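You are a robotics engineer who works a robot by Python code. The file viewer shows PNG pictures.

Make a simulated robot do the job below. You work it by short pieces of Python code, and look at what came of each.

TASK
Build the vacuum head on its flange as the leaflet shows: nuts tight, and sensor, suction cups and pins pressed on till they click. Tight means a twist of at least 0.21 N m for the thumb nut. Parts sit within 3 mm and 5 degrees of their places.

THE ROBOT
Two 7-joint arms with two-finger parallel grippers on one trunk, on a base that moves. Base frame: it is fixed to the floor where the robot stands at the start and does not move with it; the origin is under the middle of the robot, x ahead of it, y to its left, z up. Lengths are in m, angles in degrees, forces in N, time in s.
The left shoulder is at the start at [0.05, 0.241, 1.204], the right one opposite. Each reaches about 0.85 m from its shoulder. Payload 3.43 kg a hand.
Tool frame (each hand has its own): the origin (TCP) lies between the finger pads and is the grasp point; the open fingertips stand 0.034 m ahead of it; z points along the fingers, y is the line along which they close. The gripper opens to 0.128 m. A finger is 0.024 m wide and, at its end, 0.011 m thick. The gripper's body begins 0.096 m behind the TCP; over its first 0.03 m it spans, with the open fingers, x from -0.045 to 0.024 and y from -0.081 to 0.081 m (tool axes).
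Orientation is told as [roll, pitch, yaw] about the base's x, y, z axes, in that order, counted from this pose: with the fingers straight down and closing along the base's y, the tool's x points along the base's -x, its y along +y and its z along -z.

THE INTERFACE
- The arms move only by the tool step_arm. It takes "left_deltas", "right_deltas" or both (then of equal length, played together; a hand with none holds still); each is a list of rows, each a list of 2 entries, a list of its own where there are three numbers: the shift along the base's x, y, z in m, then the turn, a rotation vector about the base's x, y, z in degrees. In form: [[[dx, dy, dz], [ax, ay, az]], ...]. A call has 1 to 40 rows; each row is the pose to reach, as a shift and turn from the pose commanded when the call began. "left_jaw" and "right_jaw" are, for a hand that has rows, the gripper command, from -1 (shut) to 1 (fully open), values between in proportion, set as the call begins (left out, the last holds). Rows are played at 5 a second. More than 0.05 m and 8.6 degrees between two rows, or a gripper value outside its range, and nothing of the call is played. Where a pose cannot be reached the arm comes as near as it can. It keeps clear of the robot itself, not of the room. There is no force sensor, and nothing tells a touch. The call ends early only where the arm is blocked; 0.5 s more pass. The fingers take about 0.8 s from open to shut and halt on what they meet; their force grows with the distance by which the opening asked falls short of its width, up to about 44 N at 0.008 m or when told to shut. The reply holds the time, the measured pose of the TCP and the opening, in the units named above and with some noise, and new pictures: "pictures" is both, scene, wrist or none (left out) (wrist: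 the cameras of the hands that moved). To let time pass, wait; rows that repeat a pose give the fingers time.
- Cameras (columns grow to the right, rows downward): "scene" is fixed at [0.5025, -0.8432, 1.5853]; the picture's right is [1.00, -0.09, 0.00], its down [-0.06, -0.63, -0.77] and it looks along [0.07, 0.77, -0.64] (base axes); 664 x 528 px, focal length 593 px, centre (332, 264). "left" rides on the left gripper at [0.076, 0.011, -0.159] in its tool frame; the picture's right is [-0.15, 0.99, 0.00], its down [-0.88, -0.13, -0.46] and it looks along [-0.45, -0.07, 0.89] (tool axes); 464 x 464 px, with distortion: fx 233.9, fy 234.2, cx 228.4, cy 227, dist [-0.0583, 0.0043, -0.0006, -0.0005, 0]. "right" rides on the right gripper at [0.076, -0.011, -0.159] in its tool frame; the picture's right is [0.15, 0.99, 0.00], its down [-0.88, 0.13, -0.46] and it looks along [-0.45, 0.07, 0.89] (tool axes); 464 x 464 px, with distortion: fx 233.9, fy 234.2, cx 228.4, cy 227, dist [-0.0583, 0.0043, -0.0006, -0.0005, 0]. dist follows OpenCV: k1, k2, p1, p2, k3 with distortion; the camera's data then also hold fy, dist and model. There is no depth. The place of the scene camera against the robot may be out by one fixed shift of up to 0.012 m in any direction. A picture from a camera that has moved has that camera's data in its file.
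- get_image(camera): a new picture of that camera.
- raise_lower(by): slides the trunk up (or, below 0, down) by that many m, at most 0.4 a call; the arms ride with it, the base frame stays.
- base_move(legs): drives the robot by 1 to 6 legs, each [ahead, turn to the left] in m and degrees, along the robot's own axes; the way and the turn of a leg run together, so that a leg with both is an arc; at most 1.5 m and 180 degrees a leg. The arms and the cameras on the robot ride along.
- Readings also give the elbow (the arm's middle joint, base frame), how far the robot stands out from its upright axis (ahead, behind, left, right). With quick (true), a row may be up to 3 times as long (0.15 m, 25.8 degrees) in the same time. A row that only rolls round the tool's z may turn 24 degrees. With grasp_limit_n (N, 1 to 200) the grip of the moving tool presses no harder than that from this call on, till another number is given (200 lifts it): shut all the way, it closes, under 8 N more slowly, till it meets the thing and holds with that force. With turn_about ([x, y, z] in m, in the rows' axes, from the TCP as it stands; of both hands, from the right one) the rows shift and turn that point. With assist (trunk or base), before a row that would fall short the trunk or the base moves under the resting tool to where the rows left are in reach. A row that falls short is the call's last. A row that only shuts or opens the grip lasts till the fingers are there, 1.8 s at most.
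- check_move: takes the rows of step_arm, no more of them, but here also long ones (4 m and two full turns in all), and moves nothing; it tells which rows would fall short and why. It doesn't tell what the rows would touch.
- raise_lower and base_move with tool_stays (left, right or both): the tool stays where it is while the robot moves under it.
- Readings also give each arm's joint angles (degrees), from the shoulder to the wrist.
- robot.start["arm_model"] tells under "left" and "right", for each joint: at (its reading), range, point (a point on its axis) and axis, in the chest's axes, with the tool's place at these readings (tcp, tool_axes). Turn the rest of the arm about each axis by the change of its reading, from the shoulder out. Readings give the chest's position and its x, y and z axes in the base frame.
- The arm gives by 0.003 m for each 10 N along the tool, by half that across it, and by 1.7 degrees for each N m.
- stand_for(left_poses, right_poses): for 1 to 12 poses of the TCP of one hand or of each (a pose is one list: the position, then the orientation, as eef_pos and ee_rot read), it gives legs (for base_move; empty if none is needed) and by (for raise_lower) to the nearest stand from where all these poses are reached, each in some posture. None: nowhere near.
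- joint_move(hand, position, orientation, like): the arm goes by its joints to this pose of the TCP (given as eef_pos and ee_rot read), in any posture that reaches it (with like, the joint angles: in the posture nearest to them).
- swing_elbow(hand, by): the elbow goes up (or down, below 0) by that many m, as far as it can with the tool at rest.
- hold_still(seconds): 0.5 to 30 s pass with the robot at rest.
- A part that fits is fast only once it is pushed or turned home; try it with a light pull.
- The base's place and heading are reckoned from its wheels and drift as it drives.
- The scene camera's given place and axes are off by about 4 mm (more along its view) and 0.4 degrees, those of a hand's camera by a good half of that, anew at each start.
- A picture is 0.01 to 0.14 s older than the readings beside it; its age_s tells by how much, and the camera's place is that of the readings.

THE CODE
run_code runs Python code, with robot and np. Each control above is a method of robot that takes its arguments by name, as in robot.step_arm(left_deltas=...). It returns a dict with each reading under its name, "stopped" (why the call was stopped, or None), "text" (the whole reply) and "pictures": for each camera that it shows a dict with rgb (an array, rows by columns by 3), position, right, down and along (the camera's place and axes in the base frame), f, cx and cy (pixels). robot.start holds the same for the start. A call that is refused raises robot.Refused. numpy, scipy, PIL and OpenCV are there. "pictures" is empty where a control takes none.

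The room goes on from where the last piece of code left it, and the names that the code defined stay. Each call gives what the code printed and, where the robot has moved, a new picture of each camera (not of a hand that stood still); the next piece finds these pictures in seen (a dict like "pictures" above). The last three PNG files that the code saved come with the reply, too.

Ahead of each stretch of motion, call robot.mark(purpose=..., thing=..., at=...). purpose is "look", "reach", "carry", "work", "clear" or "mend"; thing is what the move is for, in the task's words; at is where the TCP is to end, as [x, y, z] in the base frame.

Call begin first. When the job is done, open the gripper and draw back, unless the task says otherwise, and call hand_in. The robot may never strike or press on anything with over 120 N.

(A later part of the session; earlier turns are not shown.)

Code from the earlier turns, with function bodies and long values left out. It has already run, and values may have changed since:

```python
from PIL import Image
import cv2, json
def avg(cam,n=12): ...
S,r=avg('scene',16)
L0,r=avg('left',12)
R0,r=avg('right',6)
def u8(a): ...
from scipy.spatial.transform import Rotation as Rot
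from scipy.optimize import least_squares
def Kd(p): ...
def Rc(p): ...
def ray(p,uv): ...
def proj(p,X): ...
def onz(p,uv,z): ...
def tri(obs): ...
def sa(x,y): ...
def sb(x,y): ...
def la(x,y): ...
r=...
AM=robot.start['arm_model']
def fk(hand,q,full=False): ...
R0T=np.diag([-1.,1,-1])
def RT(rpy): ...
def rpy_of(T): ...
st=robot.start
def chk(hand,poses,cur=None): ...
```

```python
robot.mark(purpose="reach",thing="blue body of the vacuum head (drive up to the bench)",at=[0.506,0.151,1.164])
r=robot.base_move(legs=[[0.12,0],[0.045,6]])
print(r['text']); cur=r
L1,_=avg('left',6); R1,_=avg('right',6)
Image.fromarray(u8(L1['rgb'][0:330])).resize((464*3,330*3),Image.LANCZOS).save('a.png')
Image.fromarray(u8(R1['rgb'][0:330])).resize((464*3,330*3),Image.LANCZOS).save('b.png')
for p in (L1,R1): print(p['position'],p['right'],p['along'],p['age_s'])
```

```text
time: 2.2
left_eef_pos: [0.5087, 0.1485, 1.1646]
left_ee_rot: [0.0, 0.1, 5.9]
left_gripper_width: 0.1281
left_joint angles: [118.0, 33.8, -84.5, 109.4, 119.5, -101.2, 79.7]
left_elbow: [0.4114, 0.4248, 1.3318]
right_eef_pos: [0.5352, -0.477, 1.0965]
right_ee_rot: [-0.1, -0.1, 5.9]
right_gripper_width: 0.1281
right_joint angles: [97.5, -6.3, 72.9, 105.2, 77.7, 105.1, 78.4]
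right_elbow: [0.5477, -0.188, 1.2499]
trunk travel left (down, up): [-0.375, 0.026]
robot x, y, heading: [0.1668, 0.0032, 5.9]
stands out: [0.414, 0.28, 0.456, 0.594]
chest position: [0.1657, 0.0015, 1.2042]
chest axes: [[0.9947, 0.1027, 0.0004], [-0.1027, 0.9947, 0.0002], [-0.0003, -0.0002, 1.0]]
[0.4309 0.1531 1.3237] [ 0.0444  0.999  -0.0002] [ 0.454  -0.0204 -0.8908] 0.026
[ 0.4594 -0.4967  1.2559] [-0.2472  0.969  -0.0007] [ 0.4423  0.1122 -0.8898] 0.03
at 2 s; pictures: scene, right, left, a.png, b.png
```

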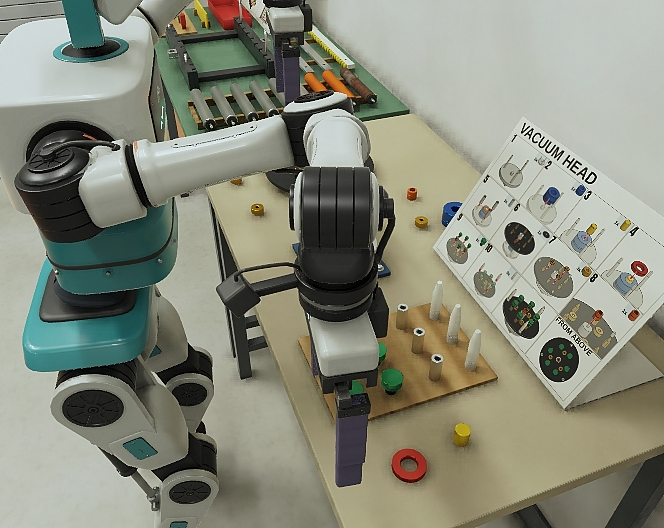

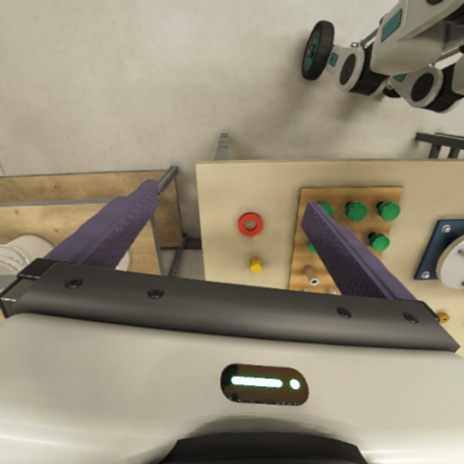

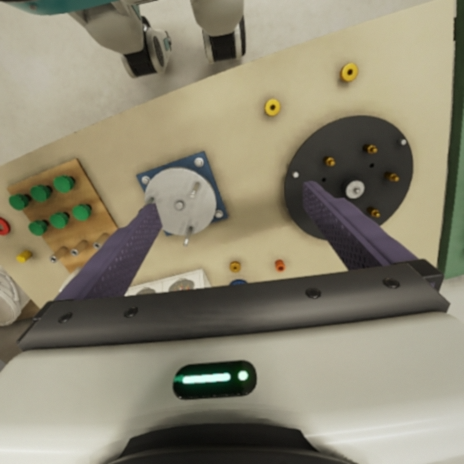

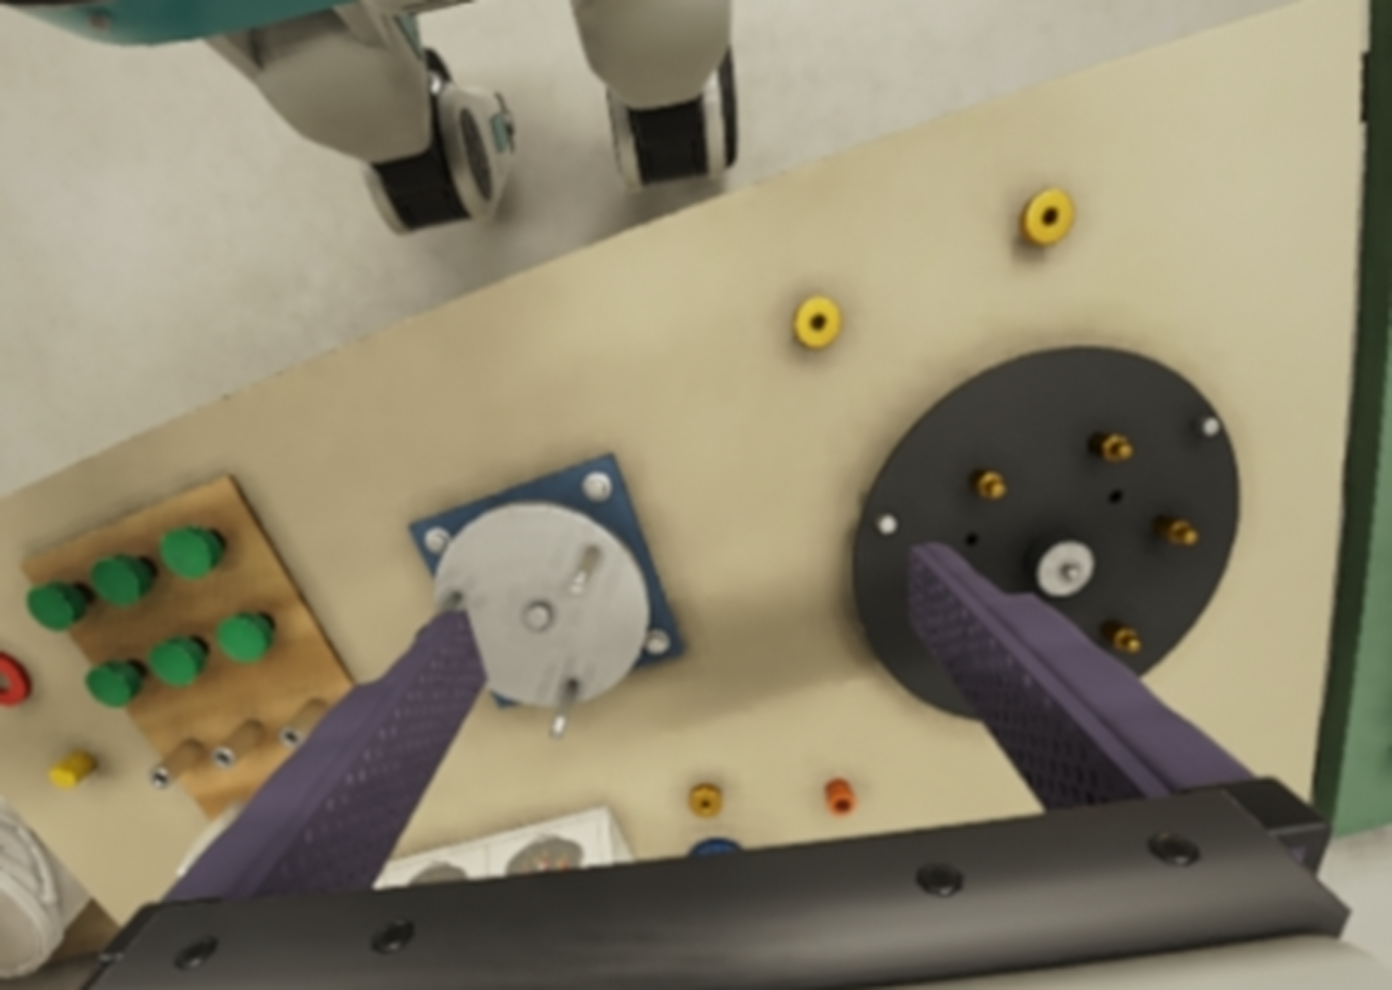

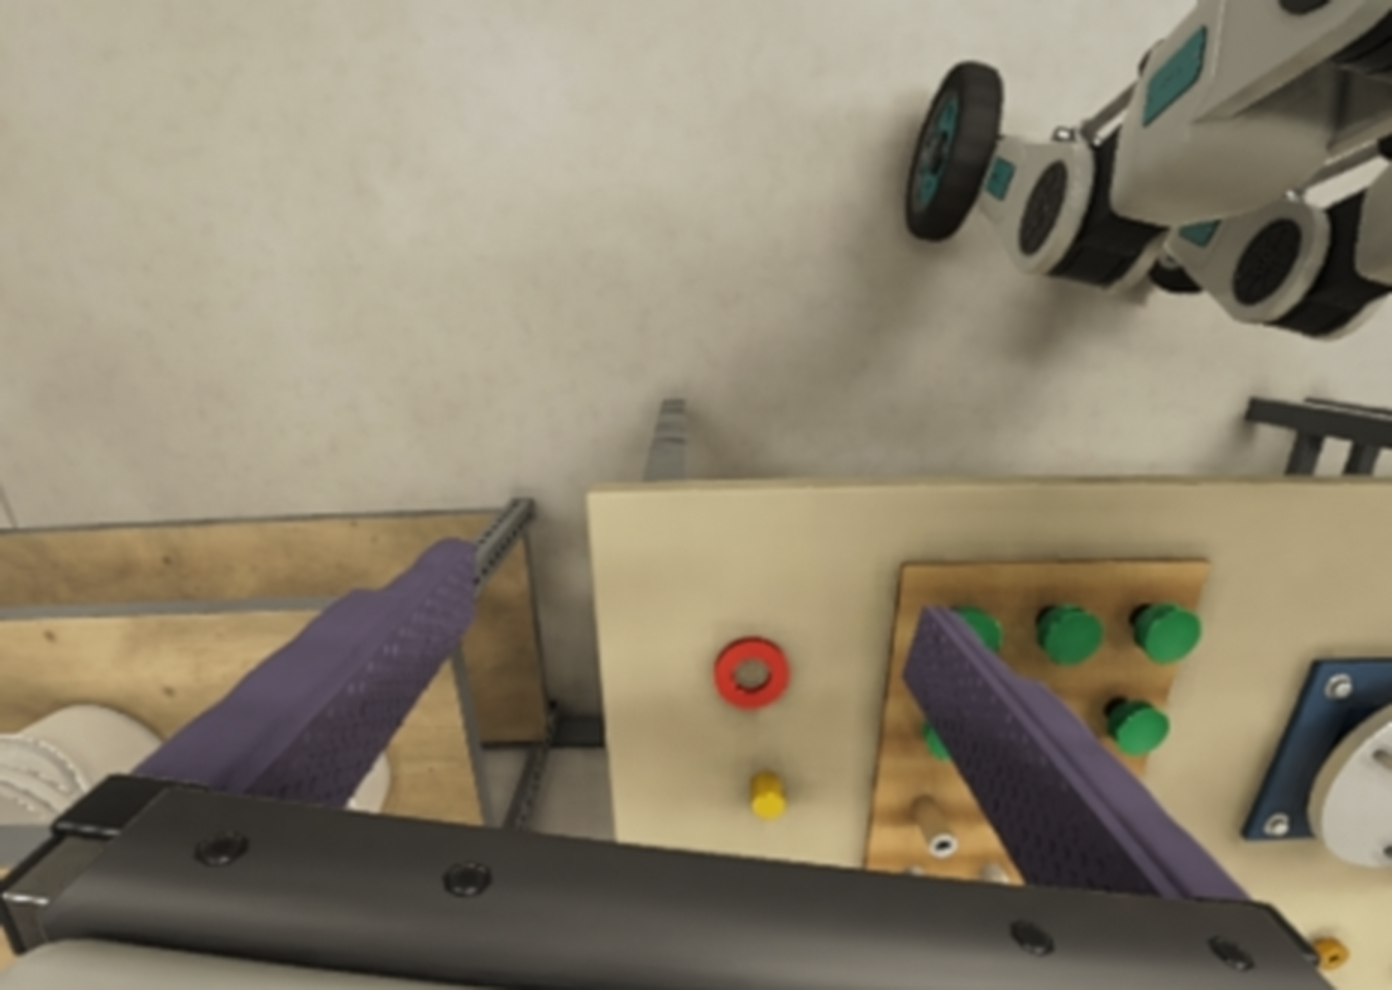

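```python
from scipy.ndimage import map_coordinates, gaussian_filter1d
def crop(p,c,half,sc=8,pts=(),name=None,gain=1.0):
    x0=int(round(c[0]-half));y0=int(round(c[1]-half))
    M=np.float32([[sc,0,(-x0+.5)*sc-.5],[0,sc,(-y0+.5)*sc-.5]])
    im=u8(gain*cv2.warpAffine(np.asarray(p['rgb'],np.float32),M,(int(2*half*sc),int(2*half*sc)),flags=cv2.INTER_CUBIC)).copy()
    for P_,col in pts:
        for q in np.asarray(P_).reshape(-1,2):
            a=M[:,:2]@q+M[:,2]; cv2.circle(im,(int(a[0]*8),int(a[1]*8)),8,col,-1,cv2.LINE_AA,3)
    cv2.putText(im,f'{x0},{y0} x{sc}',(3,12),0,.4,(255,255,255),1)
    if name: Image.fromarray(im).save(name)
    return im
def sheet(ims,name,cols=3):
    h=max(i.shape[0] for i in ims);w=max(i.shape[1] for i in ims);n=len(ims);cols=min(cols,n);rows=-(-n//cols)
    o=np.zeros((h*rows,w*cols,3),np.uint8)
    for k,i in enumerate(ims): o[k//cols*h:k//cols*h+i.shape[0],k%cols*w:k%cols*w+i.shape[1]]=i
    Image.fromarray(o).save(name)
def l3(x,y): return ((x+.5)/3-.5,(y+.5)/3-.5)
for n,a,b in [('nut1',sa(143,227),l3(1050,216)),('nut2',sa(229,348),l3(818,322)),('nut3',sa(885,400),l3(705,802)),('sensor',sa(848,277),l3(842,804)),('spig',sa(563,472),l3(538,616)),('bolt',sa(488,642),l3(436,541)),('stud',sa(472,328),l3(576,587)),('stud3',sa(671,349),l3(557,730)),('peg',sa(439,260),l3(887,524)),('boss',sa(476,123),l3(1073,572)),('cupA',sb(177,295),l3(186,552)),('sp1',sb(490,189),l3(290,737)),('leafBL',(420+52/4,105+570/4),l3(607,808))]:
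    print(n,*tri([(S,a),(L1,b)]))
for n,a,b in [('red',sb(517,815),l3(752,675)),('yellow',sb(730,677),l3(768,801)),('cupA',sb(177,295),l3(1171,636)),('sp3',sb(629,393),l3(943,845)),('bolt',sa(488,642),l3(1341,687)),('tray',sb(234,676),l3(902,566))]:
    print(n,*tri([(S,a),(R1,b)]))
sheet([crop(S,(340,245),50,9),crop(S,(440,210),50,9)],'a.png')
sheet([crop(S,(320,170),60,8),crop(S,(440,335),60,8)],'b.png')
sheet([crop(S,(358,360),50,9),crop(S,(435,450),50,9)],'c.png')
```

```text
nut1 [0.3838 0.3586 0.8716] [array([-2., -0.]), array([-0.4,  3.1])]
nut2 [0.4344 0.2303 0.8701] [array([-1.9,  0.2]), array([0.1, 2.5])]
nut3 [0.7781 0.1537 0.8652] [array([-1.4,  1.1]), array([0.4, 1.5])]
sensor [0.7798 0.2633 0.872 ] [array([-1.2,  1.1]), array([0.4, 1.4])]
spig [0.5964 0.0516 0.9075] [array([-2.1,  0.9]), array([0.5, 2.3])]
bolt [ 0.5549 -0.0197  0.8665] [array([-2. ,  0.6]), array([0.5, 2. ])]
stud [0.5571 0.0889 0.9672] [array([-1.9,  0.8]), array([0.5, 2.4])]
stud3 [0.6482 0.0665 0.9637] [array([-2. ,  1.3]), array([0.5, 2.4])]
peg [0.5509 0.2748 0.8899] [array([-1.8,  0.7]), array([0.3, 2.2])]
boss [0.5803 0.3904 0.9094] [array([-1.6,  0.9]), array([0.4, 2.3])]
cupA [ 0.5464 -0.1782  0.8908] [array([-2.4,  0.7]), array([0.7, 2. ])]
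sp1 [ 0.6808 -0.142   0.9029] [array([-1.8,  1. ]), array([0.4, 1.5])]
leafBL [0.7874 0.0719 0.8546] [array([-1.1,  0.9]), array([0.2, 1.1])]
red [ 0.6451 -0.4053  0.8597] [array([-2. ,  2.3]), array([0.6, 2. ])]
yellow [ 0.7268 -0.3695  0.8748] [array([-1.7,  3.2]), array([1.1, 2.3])]
cupA [ 0.5502 -0.1578  0.8652] [array([-0.9,  2.3]), array([1.5, 1.7])]
sp3 [ 0.7175 -0.2517  0.8941] [array([-0.5,  2. ]), array([1. , 1.2])]
bolt [0.564  0.0512 0.8038] [array([0.2, 0.8]), array([0.9, 0.2])]
tray [ 0.5542 -0.3404  0.8598] [array([-2.2,  1.8]), array([0.4, 2.2])]
at 2 s; pictures: a.png, b.png, c.png
```

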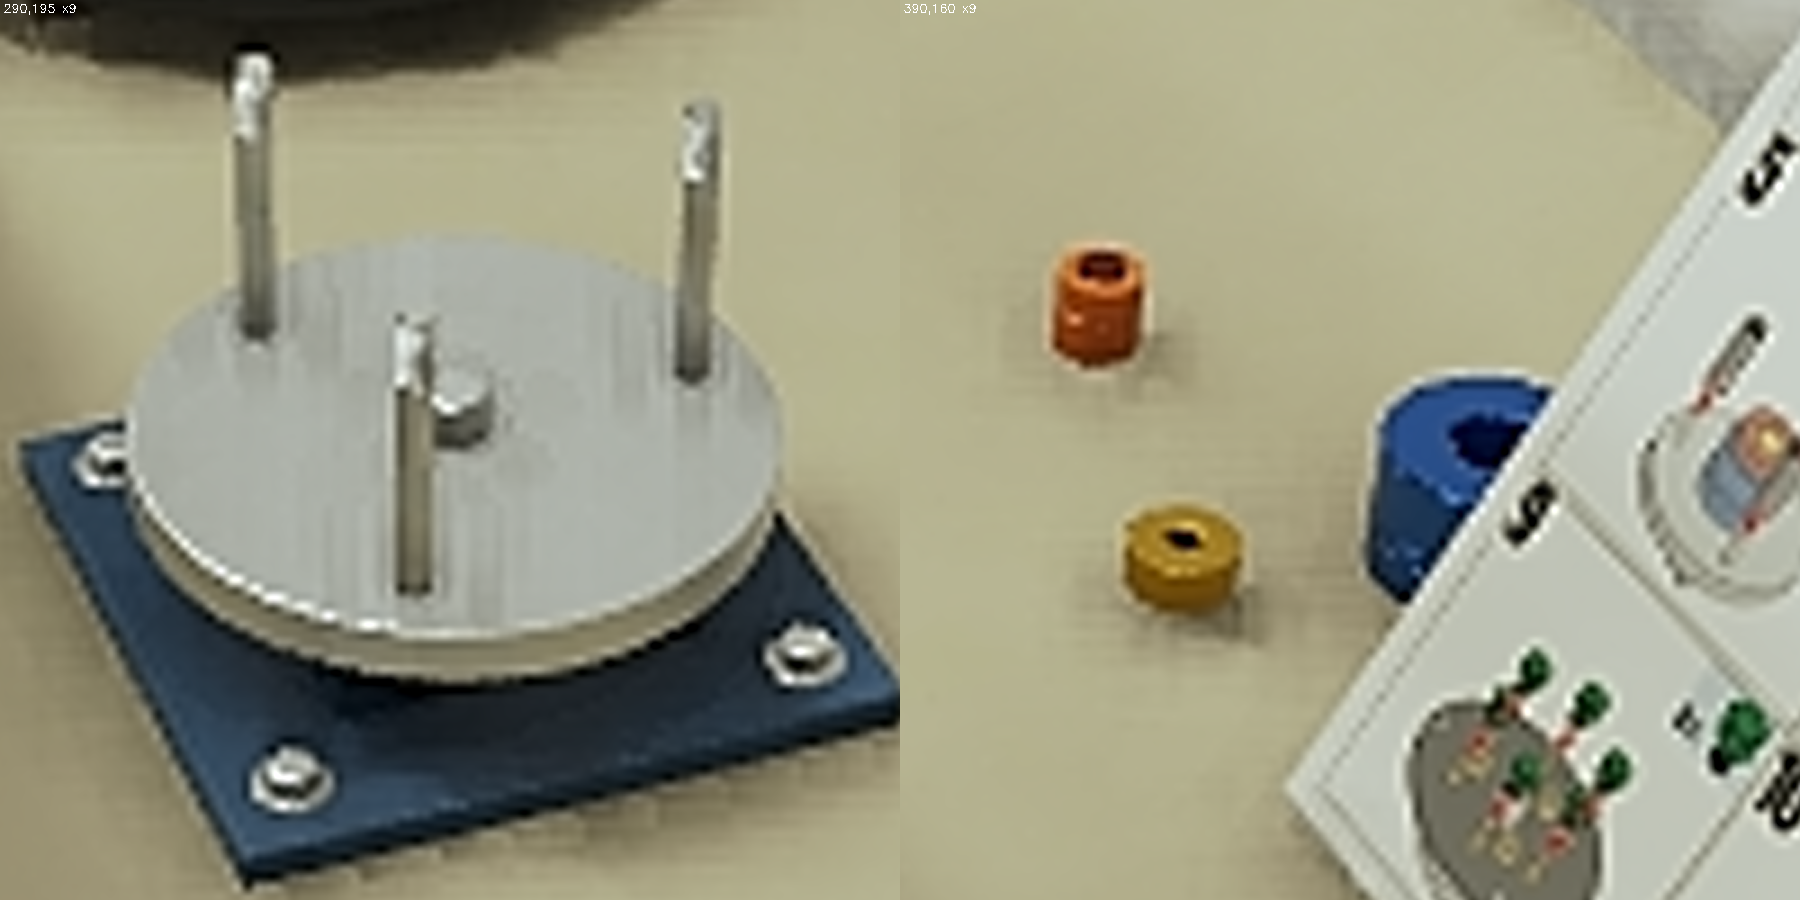

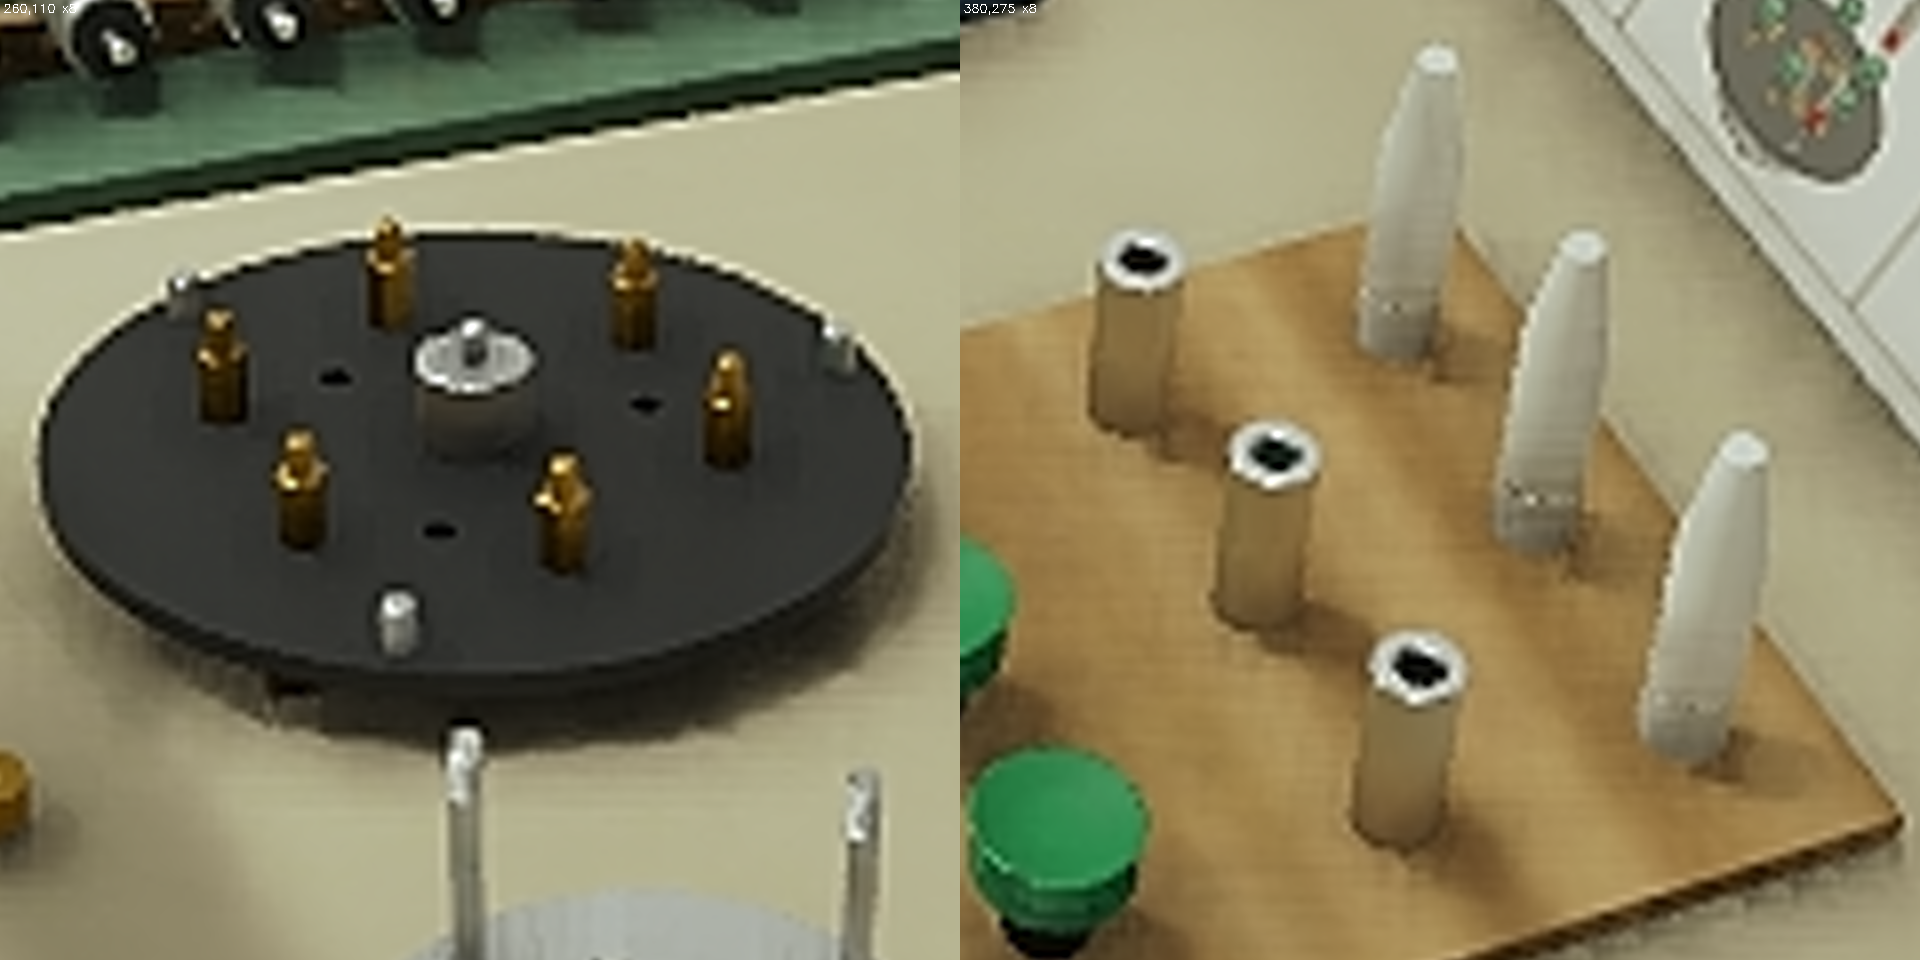

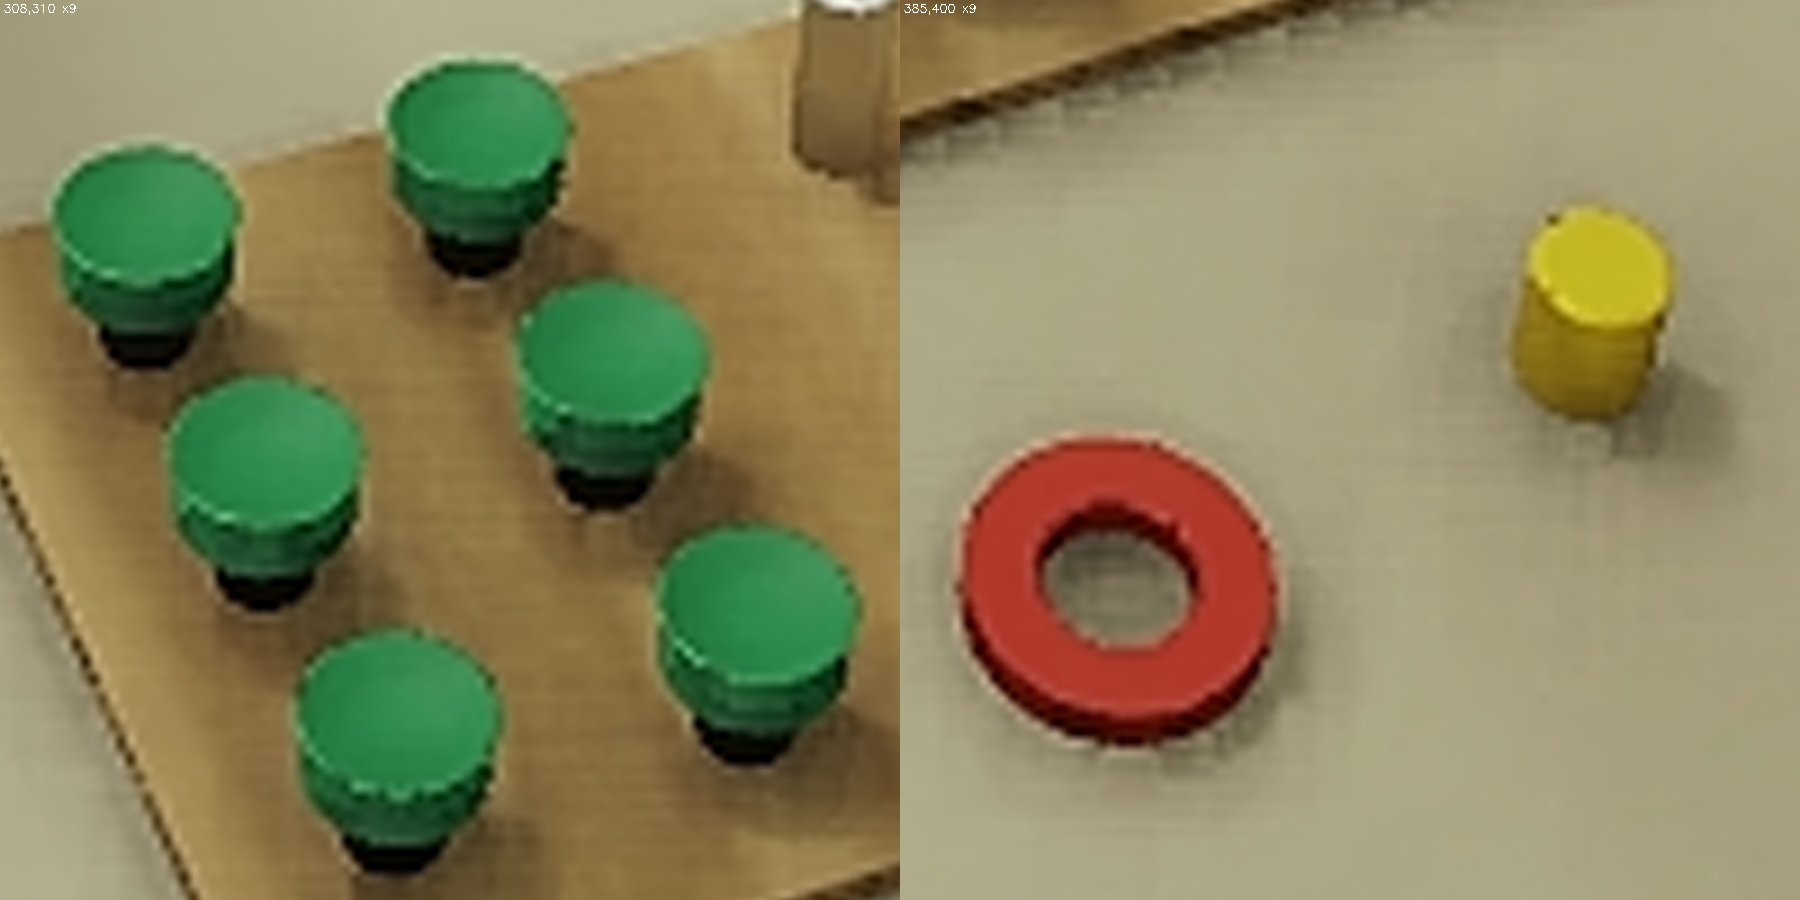

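```python
BL=onz(S,(432.7,247.3),0.851);BR=onz(S,(565.1,409.2),0.851)
e=(BL-BR);e/=np.linalg.norm(e);uu=np.array([e[1],-e[0],0])
v=ray(S,(522.1,116.4));t=np.dot(BL-S['position'],e)/np.dot(v,e);TL=S['position']+t*v
print(BL,BR,TL,'slope',np.degrees(np.arctan2(TL[2]-BL[2],np.dot(TL-BL,uu))),uu)
bl=onz(S,(390+602/9,160+437/9),0.851+0.04);print('blue',bl,np.dot(bl-BL,uu),np.dot(bl-BL,e))
LEAF=np.array([BL+(TL-BL)*a+(BR-BL)*b for a in np.linspace(0,1,60) for b in np.linspace(0,.4,30)]+[TL+(np.array([TL[0]+.1*uu[0],TL[1]+.1*uu[1],.851])-TL)*a for a in np.linspace(0,1,40)])
def boxd(X,lo,hi): return np.linalg.norm(np.maximum(0,np.maximum(np.array(lo)-X,X-np.array(hi))),axis=1)
def hand_clear(P,T,w,pts):
    X=(pts-P)@T
    return dict(f1=boxd(X,[-.012,w/2,-.096],[.012,w/2+.02,.034]).min(),f2=boxd(X,[-.012,-w/2-.02,-.096],[.012,-w/2,.034]).min(),body=boxd(X,[-.047,-.085,-.126],[.03,.085,-.096]).min(),back=boxd(X,[-.06,-.085,-.29],[.11,.085,-.126]).min())
for yaw in (0,-10,-20,-30,-45):
    for tilt in (20,25,30):
        T=RT([0,-tilt,yaw]);tip=np.array([bl[0],bl[1],0.866]);P=tip-T[:,2]*0.028
        w=P-T[:,2]*.236
        print(yaw,tilt,{k:round(x*1000) for k,x in hand_clear(P,T,.075,LEAF).items()},'wrist dist',round(np.linalg.norm(w-[.19,.246,1.204]),3))
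```

```text
[0.7912 0.0797 0.851 ] [ 0.9014 -0.3285  0.851 ] [0.9359 0.1187 1.1103] slope 59.96612438417905 [0.9655 0.2606 0.    ]
blue [0.8547 0.1541 0.891 ] 0.08071092173189726 0.05525254917331725
0 20 {'f1': 97, 'f2': 4, 'body': 15, 'back': 29} wrist dist 0.589
0 25 {'f1': 98, 'f2': 5, 'body': 25, 'back': 42} wrist dist 0.569
0 30 {'f1': 99, 'f2': 6, 'body': 34, 'back': 53} wrist dist 0.552
-10 20 {'f1': 99, 'f2': 8, 'body': 23, 'back': 36} wrist dist 0.588
-10 25 {'f1': 101, 'f2': 9, 'body': 33, 'back': 49} wrist dist 0.568
-10 30 {'f1': 102, 'f2': 11, 'body': 43, 'back': 61} wrist dist 0.55
-20 20 {'f1': 100, 'f2': 12, 'body': 31, 'back': 43} wrist dist 0.59
-20 25 {'f1': 102, 'f2': 14, 'body': 41, 'back': 56} wrist dist 0.571
-20 30 {'f1': 104, 'f2': 15, 'body': 51, 'back': 68} wrist dist 0.554
-30 20 {'f1': 100, 'f2': 17, 'body': 38, 'back': 48} wrist dist 0.595
-30 25 {'f1': 103, 'f2': 19, 'body': 48, 'back': 61} wrist dist 0.578
-30 30 {'f1': 105, 'f2': 20, 'body': 58, 'back': 74} wrist dist 0.562
-45 20 {'f1': 98, 'f2': 25, 'body': 47, 'back': 54} wrist dist 0.608
-45 25 {'f1': 102, 'f2': 26, 'body': 58, 'back': 67} wrist dist 0.594
-45 30 {'f1': 105, 'f2': 26, 'body': 68, 'back': 81} wrist dist 0.582
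at 2 s; pictures: none, as the robot has not moved
```

```python
from scipy.spatial.transform import Slerp
MOUNT={'right':(np.array([.076,-.011,-.159]),np.array([[.1468,.9892,0],[-.8801,.1306,-.4564],[-.4514,.0671,.8898]])),
       'left':(np.array([.076,.011,-.159]),np.array([[-.1468,.9892,0],[-.8801,-.1306,-.4564],[-.4514,-.0671,.8898]]))}
def ortho(M):
    U,_,Vt=np.linalg.svd(M);return U@Vt
MOUNT={h:(a,ortho(b)) for h,(a,b) in MOUNT.items()}
def read_pose(r,h): return np.array(r[h+'_eef_pos']),RT(r[h+'_ee_rot'])
def cam_tool(p,h):
    T=ortho(Rc(p)).T@MOUNT[h][1]; return np.array(p['position'])-T@MOUNT[h][0],T
def fk_pose(r,h):
    P,T=fk(h,r[h+'_joint angles']);A=ortho(np.array(r['chest axes']).T)
    return np.array(r['chest position'])+A@P,ortho(A@T)
def dpose(a,b): return np.r_[(a[0]-b[0])*1000,Rot.from_matrix(a[1]@b[1].T).as_rotvec(degrees=True)]
cmd={}
for h,p in (('left',L1),('right',R1)):
    a,b,c=read_pose(cur,h),cam_tool(p,h),fk_pose(cur,h)
    print(h,dpose(b,a),dpose(c,a))
    cmd[h]=((a[0]+b[0]+c[0])/3,ortho(a[1]+b[1]+c[1]))
cur1=cur
def jaw(w): return float(np.clip(2*w/0.128-1,-1,1))
def plan(start,wps,v=0.04,w=7.5,blend=0.04,acc=0.014,vend=None,slow=0.0):
    # smooth rows through waypoints [(P,T)], eased in and out; last `slow` metres at vend per row
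    Ps=[start[0]]+[np.array(a,float) for a,_ in wps];Ts=[start[1]]+[b for _,b in wps]
    L=[max(np.linalg.norm(Ps[i+1]-Ps[i]),np.degrees(Rot.from_matrix(Ts[i+1]@Ts[i].T).magnitude())*v/w,1e-5) for i in range(len(wps))]
    s=np.r_[0,np.cumsum(L)];Ps=np.array(Ps);sl=Slerp(s,Rot.from_matrix(Ts))
    def at(x):
        x=min(max(x,0),s[-1]);f=lambda y:np.array([np.interp(y,s,Ps[:,k]) for k in range(3)])
        P=f(x)
        for i in range(1,len(s)-1):
            b=min(blend,L[i-1]/2,L[i]/2)
            if abs(x-s[i])<b:
                t=(x-s[i]+b)/(2*b);P=(1-t)**2*f(s[i]-b)+2*t*(1-t)*Ps[i]+t*t*f(s[i]+b)
        return P,sl(x).as_matrix()
    xs=np.linspace(0,s[-1],2000);rem=s[-1]-xs
    sp=np.minimum(v,np.minimum(np.sqrt(2*acc*xs+1e-7),np.sqrt(2*acc*rem+1e-7)))
    if vend: sp=np.minimum(sp,np.sqrt(vend**2+2*acc*np.maximum(0,rem-slow)))
    t=np.r_[0,np.cumsum(np.diff(xs)/((sp[1:]+sp[:-1])/2))];n=max(1,int(np.ceil(t[-1])))
    return [at(np.interp(t[-1]*(k+1)/n,t,xs)) for k in range(n)]
LOG=[]
def play(left=None,right=None,lw=None,rw=None,check=False,quiet=False,**kw):
    global cur
    seq={h:list(s) for h,s in (('left',left),('right',right)) if s is not None}
    n=max(len(s) for s in seq.values());a={}
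    for h,s in seq.items():
        s+= [s[-1]]*(n-len(s))
        a[h+'_deltas']=[[[float(x) for x in P-cmd[h][0]],[float(x) for x in Rot.from_matrix(T@cmd[h][1].T).as_rotvec(degrees=True)]] for P,T in s]
    if check: return robot.check_move(**a)['text']
    if lw is not None: a['left_jaw']=jaw(lw)
    if rw is not None: a['right_jaw']=jaw(rw)
    r=robot.step_arm(**a,**kw);cur=r
    for h,s in seq.items():
        cmd[h]=s[-1];d=dpose(read_pose(r,h),cmd[h]);d2=dpose(fk_pose(r,h),cmd[h]);LOG.append((h,cmd[h],r))
        if not quiet: print(f"t={r['time']} {h} n={n} cmd",cmd[h][0],np.round(rpy_of(cmd[h][1]),1),'err',np.round(d,2),'fk',np.round(d2[:3],1),'w',r[h+'_gripper_width'],'q',r[h+'_joint angles'],'chest',r['chest position'][2])
    if r['stopped']: print('STOPPED',r['stopped'],r['text'])
    return r
VIEWS={}
def look(h,name,n=3):
    p,_=avg(h,n);p['hand']=h
    a,b=read_pose(cur,h),cam_tool(p,h)
    p.update(rd=a,ct=b,fk=fk_pose(cur,h),cmd=cmd[h],w=cur[h+'_gripper_width'],name=name);VIEWS[name]=p
    return p
for h,p,nm in (('left',L1,'L1'),('right',R1,'R1')):
    p.update(hand=h,rd=read_pose(cur,h),ct=cam_tool(p,h),fk=fk_pose(cur,h),cmd=cmd[h],w=.128,name=nm);VIEWS[nm]=p
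Tb=RT([0,-25,-35]);Pb=np.array([0.851,0.150,0.853+0.025])-Tb[:,2]*0.02
pl=plan(cmd['left'],[(Pb-Tb[:,2]*0.10,Tb)]);T15=RT([0,0,15])
pr=plan(cmd['right'],[([0.727,-0.372,0.99],T15)])
t=play(pl,pr,check=True);print(t)
if 'every row' in t and 'short' not in t:
    robot.mark(purpose="reach",thing="blue body",at=list(pl[-1][0]))
    play(pl,pr,lw=0.08,rw=0.042)
    L2=look('left','L2');R2=look('right','R2')
    for p in (L2,R2): print(dpose(p['ct'],p['cmd']))
    crop(L2,(232,170),170,4,name='a.png');crop(R2,(290,170),170,4,name='b.png')
```

```text
left [-1.423   1.4554 -0.0687  0.0067  0.0269 -0.004 ] [-0.8666  1.1555 -0.1424 -0.0588 -0.114  -0.0399]
right [-1.3064 -1.1047  0.394   0.0461  0.1036 -0.0299] [-0.9323  1.1672  0.2731  0.1016  0.1131 -0.0715]
every row is in reach
t=5.1 left n=12 cmd [0.8095 0.1791 0.9868] [  0. -25. -35.] err [ 2.24 -0.39  0.74  0.07 -0.05 -0.16] fk [ 3.4 -0.3  1.2] w 0.0801 q [88.8, 24.4, -88.6, 64.1, 89.1, -65.4, -1.4] chest 1.2062
t=5.1 right n=12 cmd [ 0.727 -0.372  0.99 ] [ 0.  0. 15.] err [ 2.   1.7  0.3 -0.   0.  -0.2] fk [ 2.6  1.8 -0.2] w 0.0421 q [89.4, -15.4, 85.4, 75.7, 91.7, 94.2, 110.8] chest 1.2062
[ 1.7611 -0.7968  0.0109  0.0754  0.0729  0.0025]
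[-0.7344  0.0665  1.9132  0.0072  0.0736 -0.2023]
at 5 s; pictures: scene, right, left, a.png, b.png
```

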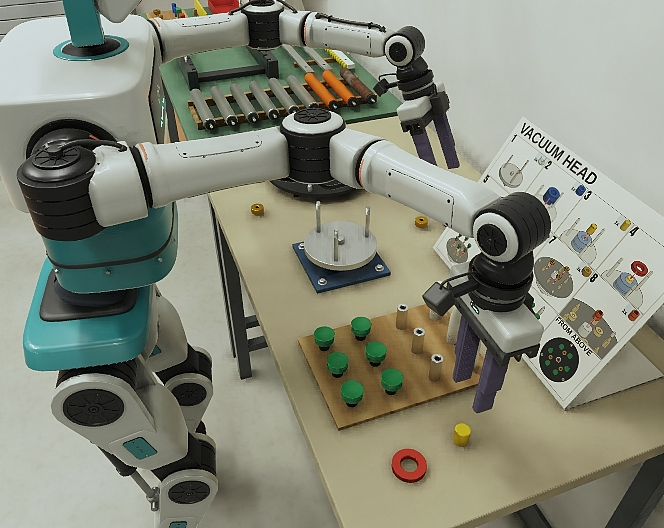

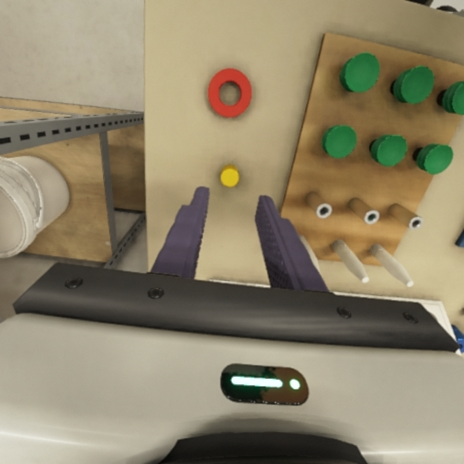

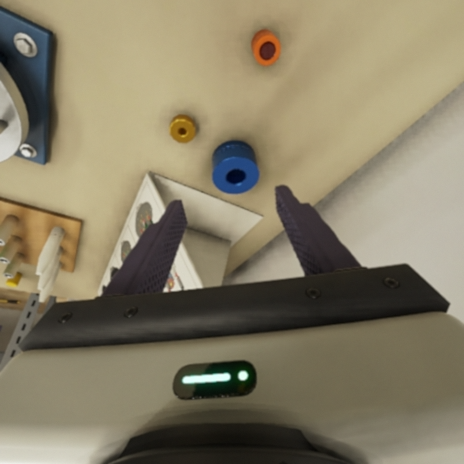

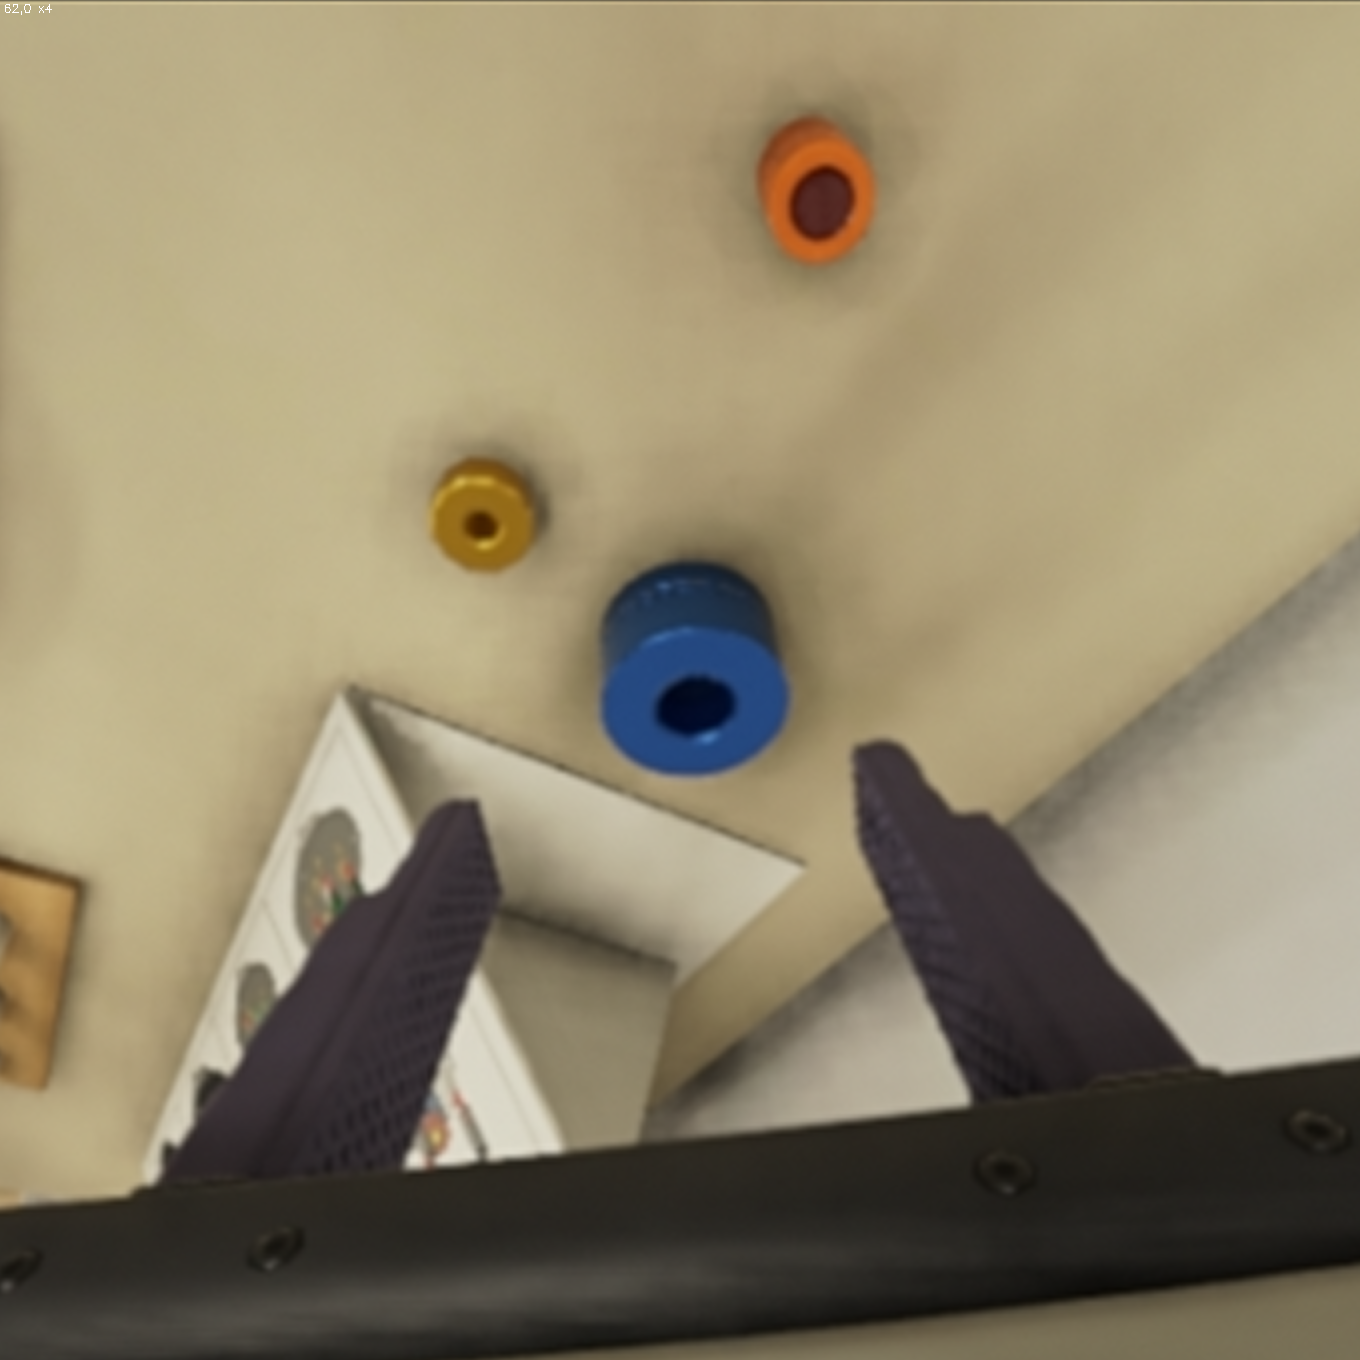

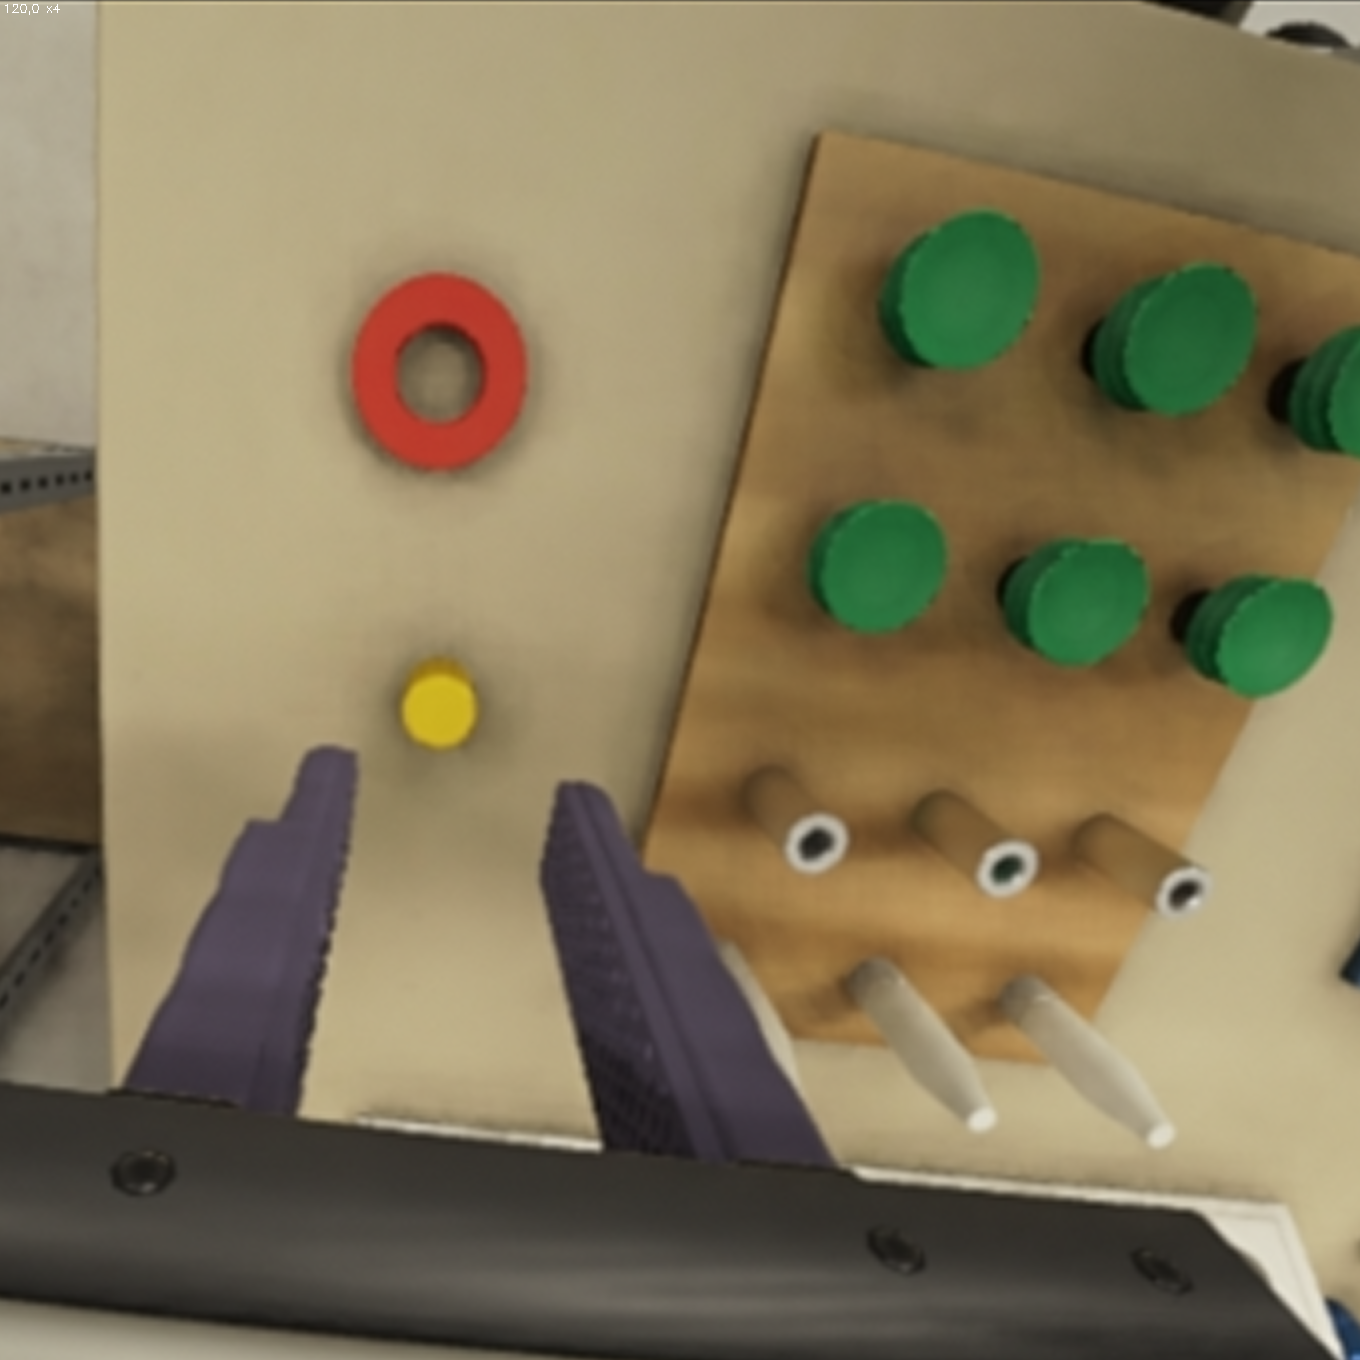

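```python
CAL={'left':np.zeros(6),'right':np.zeros(6),'scene':np.zeros(6)}   # m, rad
S['hand']='scene';S['name']='S';VIEWS['S']=S
def toolpose(v,d=None):
    d=v.get('d',np.zeros(6)) if d is None else d
    return v['cmd'][0]+d[:3],Rot.from_rotvec(d[3:]).as_matrix()@v['cmd'][1]
def camof(v,cal=None,d=None,tool=False):
    h=v['hand'];cal=CAL[h] if cal is None else cal
    q={k:v[k] for k in ('rgb','f','fy','cx','cy','dist','name','hand') if k in v}
    E=Rot.from_rotvec(cal[3:]).as_matrix()
    if h=='scene': pos=np.array(v['position'])+cal[:3];R=ortho(Rc(v))@E.T
    else:
        P,T=(np.zeros(3),np.eye(3)) if tool else toolpose(v,d)
        pos=P+T@(MOUNT[h][0]+cal[:3]);R=MOUNT[h][1]@E.T@T.T
    q.update(position=pos,right=R[0],down=R[1],along=R[2]);return q
def circ(c,r,a,B=None):
    B=np.eye(3) if B is None else B
    return np.asarray(c)+r*(np.cos(a)[:,None]*B[:,0]+np.sin(a)[:,None]*B[:,1])
def samp(img,xy):
    return np.stack([map_coordinates(img[...,k],[xy[...,1],xy[...,0]],order=1,mode='nearest') for k in range(3)],-1)
def cimg(p):
    return np.asarray(p['rgb'],np.float32)
def normals(p,c,r,a,B=None):
    U=proj(p,circ(c,r,a,B));Tn=proj(p,circ(c,r,a+1e-3,B))-U;N=np.stack([Tn[:,1],-Tn[:,0]],1);N/=np.linalg.norm(N,axis=1)[:,None]
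    if np.sum(N*(U-U.mean(0) if len(a)>1 and np.ptp(a)>5 else U-proj(p,np.asarray(c))))<0:N=-N
    return U,N
def edges(img,U,N,rng,wv=None):
    t=np.arange(-rng-2.5,rng+2.51,.25);pr=samp(img,U[:,None]+t[None,:,None]*N[:,None])
    g=gaussian_filter1d(pr,2.0,axis=1,order=1)*4
    m=np.linalg.norm(g,axis=2) if wv is None else np.maximum(0,g@np.asarray(wv,float))
    ok=np.abs(t)<=rng;k=np.argmax(np.where(ok,m,-1),1);i=np.arange(len(U))
    a,b,c=m[i,k-1],m[i,k],m[i,k+1];good=(b>=a)&(b>=c)&(b>2.5)
    off=t[k]+.25*np.clip(.5*(a-c)/(a-2*b+c-1e-9),-1,1)
    return off,good,b
def fitc(p,c,r,search=0,rng=1.5,arc=None,free_r=True,wv=None,B=None,n=60,mask=None):
    # circle in the plane of B (default level); arc=(from,to) degrees counted from the side facing the camera
    img=cimg(p);c=np.array(c,float);B=np.eye(3) if B is None else B
    d=(p['position']-c)@B;a0=np.arctan2(d[1],d[0])
    if arc is None: a=a0+np.linspace(0,2*np.pi,n,endpoint=False)
    else: a=a0+np.radians(np.concatenate([np.linspace(x,y,max(3,int(n*(y-x)/360))) for x,y in np.reshape(arc,(-1,2))]))
    if search:
        U,N=normals(p,c,r,a,B);g=np.arange(-search,search+.1,.5);G=np.stack(np.meshgrid(g,g),-1).reshape(-1,2)
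        X=U[None]+G[:,None];dd=samp(img,X+N*.8)-samp(img,X-N*.8)
        sc=np.sqrt(np.linalg.norm(dd,axis=2) if wv is None else np.maximum(0,dd@np.asarray(wv,float))).mean(1)
        uv=proj(p,c)+G[np.argmax(sc)];v=ray(p,uv);c=p['position']+v*np.dot(c-p['position'],B[:,2])/np.dot(v,B[:,2])
    for it in range(4):
        U,N=normals(p,c,r,a,B);off,good,mag=edges(img,U,N,rng if it<2 else min(rng,1.25),wv)
        good&=(U.min(1)>2)&(U[:,0]<img.shape[1]-3)&(U[:,1]<img.shape[0]-3)
        if mask is not None: good&=~mask[np.clip(U[:,1].round().astype(int),0,463),np.clip(U[:,0].round().astype(int),0,463)]
        if good.sum()<5: return dict(c=c,r=r,ok=0,rms=9,uv=proj(p,c),U=U,E=U[:0])
        E=U+off[:,None]*N
        f=lambda x:np.sum((proj(p,circ(c+B[:,:2]@x[:2]*1e-3,r+(x[2]*1e-3 if free_r else 0),a[good],B))-E[good])*N[good],1)
        s=least_squares(f,np.zeros(3),loss='cauchy',f_scale=.25)
        c=c+B[:,:2]@s.x[:2]*1e-3;r+=s.x[2]*1e-3 if free_r else 0
    inl=np.abs(s.fun)<.5
    return dict(c=c,r=r,ok=inl.sum()/len(a),rms=np.sqrt(np.mean(s.fun[inl]**2)) if inl.any() else 9,uv=proj(p,c),U=proj(p,circ(c,r,np.linspace(0,6.283,40),B)),E=E[good][inl])
def showfit(p,fs,size=300,label='',half=None):
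    fs=fs if isinstance(fs,list) else [fs];U=np.concatenate([f['U'] for f in fs]);c=(U.max(0)+U.min(0))/2;half=half or max(10,np.ptp(U,axis=0).max()/2*1.25+4)
    im=crop(p,c,half,size/2/half,[(f['U'],(255,0,255)) for f in fs]+[(f['E'],(0,255,255)) for f in fs]);im[:16]=0
    cv2.putText(im,label,(3,12),0,.42,(255,255,255),1);return im
FE={'blue':([.851,.150,.891],.026),'sensor':([.780,.262,.874],.0115),'nut3':([.778,.152,.867],.0135),'nut2':([.434,.230,.869],.0135),'nut1':([.384,.359,.869],.0135),
'flange':([.5964,.0516,.898],.069),'plate':([.580,.389,.874],.127),'boss':([.580,.389,.899],.0175),'red':([.645,-.405,.859],.024),'yellow':([.726,-.371,.877],.011),
'cupA':([.5464,-.1782,.891],.017),'cupB':([.5622,-.2358,.891],.017),'cupC':([.5785,-.2925,.891],.017),'cupD':([.6085,-.162,.891],.017),'cupE':([.6247,-.2195,.891],.017),'cupF':([.641,-.276,.891],.017),
'sp1':([.6808,-.142,.90],.009),'sp2':([.697,-.199,.90],.009),'sp3':([.713,-.257,.90],.009)}
FE={k:[np.array(c),r] for k,(c,r) in FE.items()}
vis={'S':['sensor','nut3','nut2','nut1','flange','plate','boss','red','yellow','cupA','cupB','cupC','cupD','cupE','cupF','sp1','sp2','sp3'],
'L1':['sensor','nut3','nut2','nut1','flange','plate','boss','cupA','cupB','cupC','cupD','cupE','cupF'],'L2':['blue','sensor','nut3'],
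'R1':['red','yellow','cupA','cupB','cupD','sp3'],'R2':['red','yellow','cupB','cupC','cupD','cupE','cupF','sp1','sp2','sp3']}
OBS={}
ims=[]
for vn,ks in vis.items():
    p=camof(VIEWS[vn])
    for k in ks:
        f=fitc(p,*FE[k],search=5,rng=2);OBS[vn,k]=f
        ims.append(showfit(p,f,180,f"{vn} {k} {f['r']*1000:.1f} {f['ok']:.2f}"))
sheet(ims,'a.png',9)
```

```text
at 5 s; pictures: a.png
```

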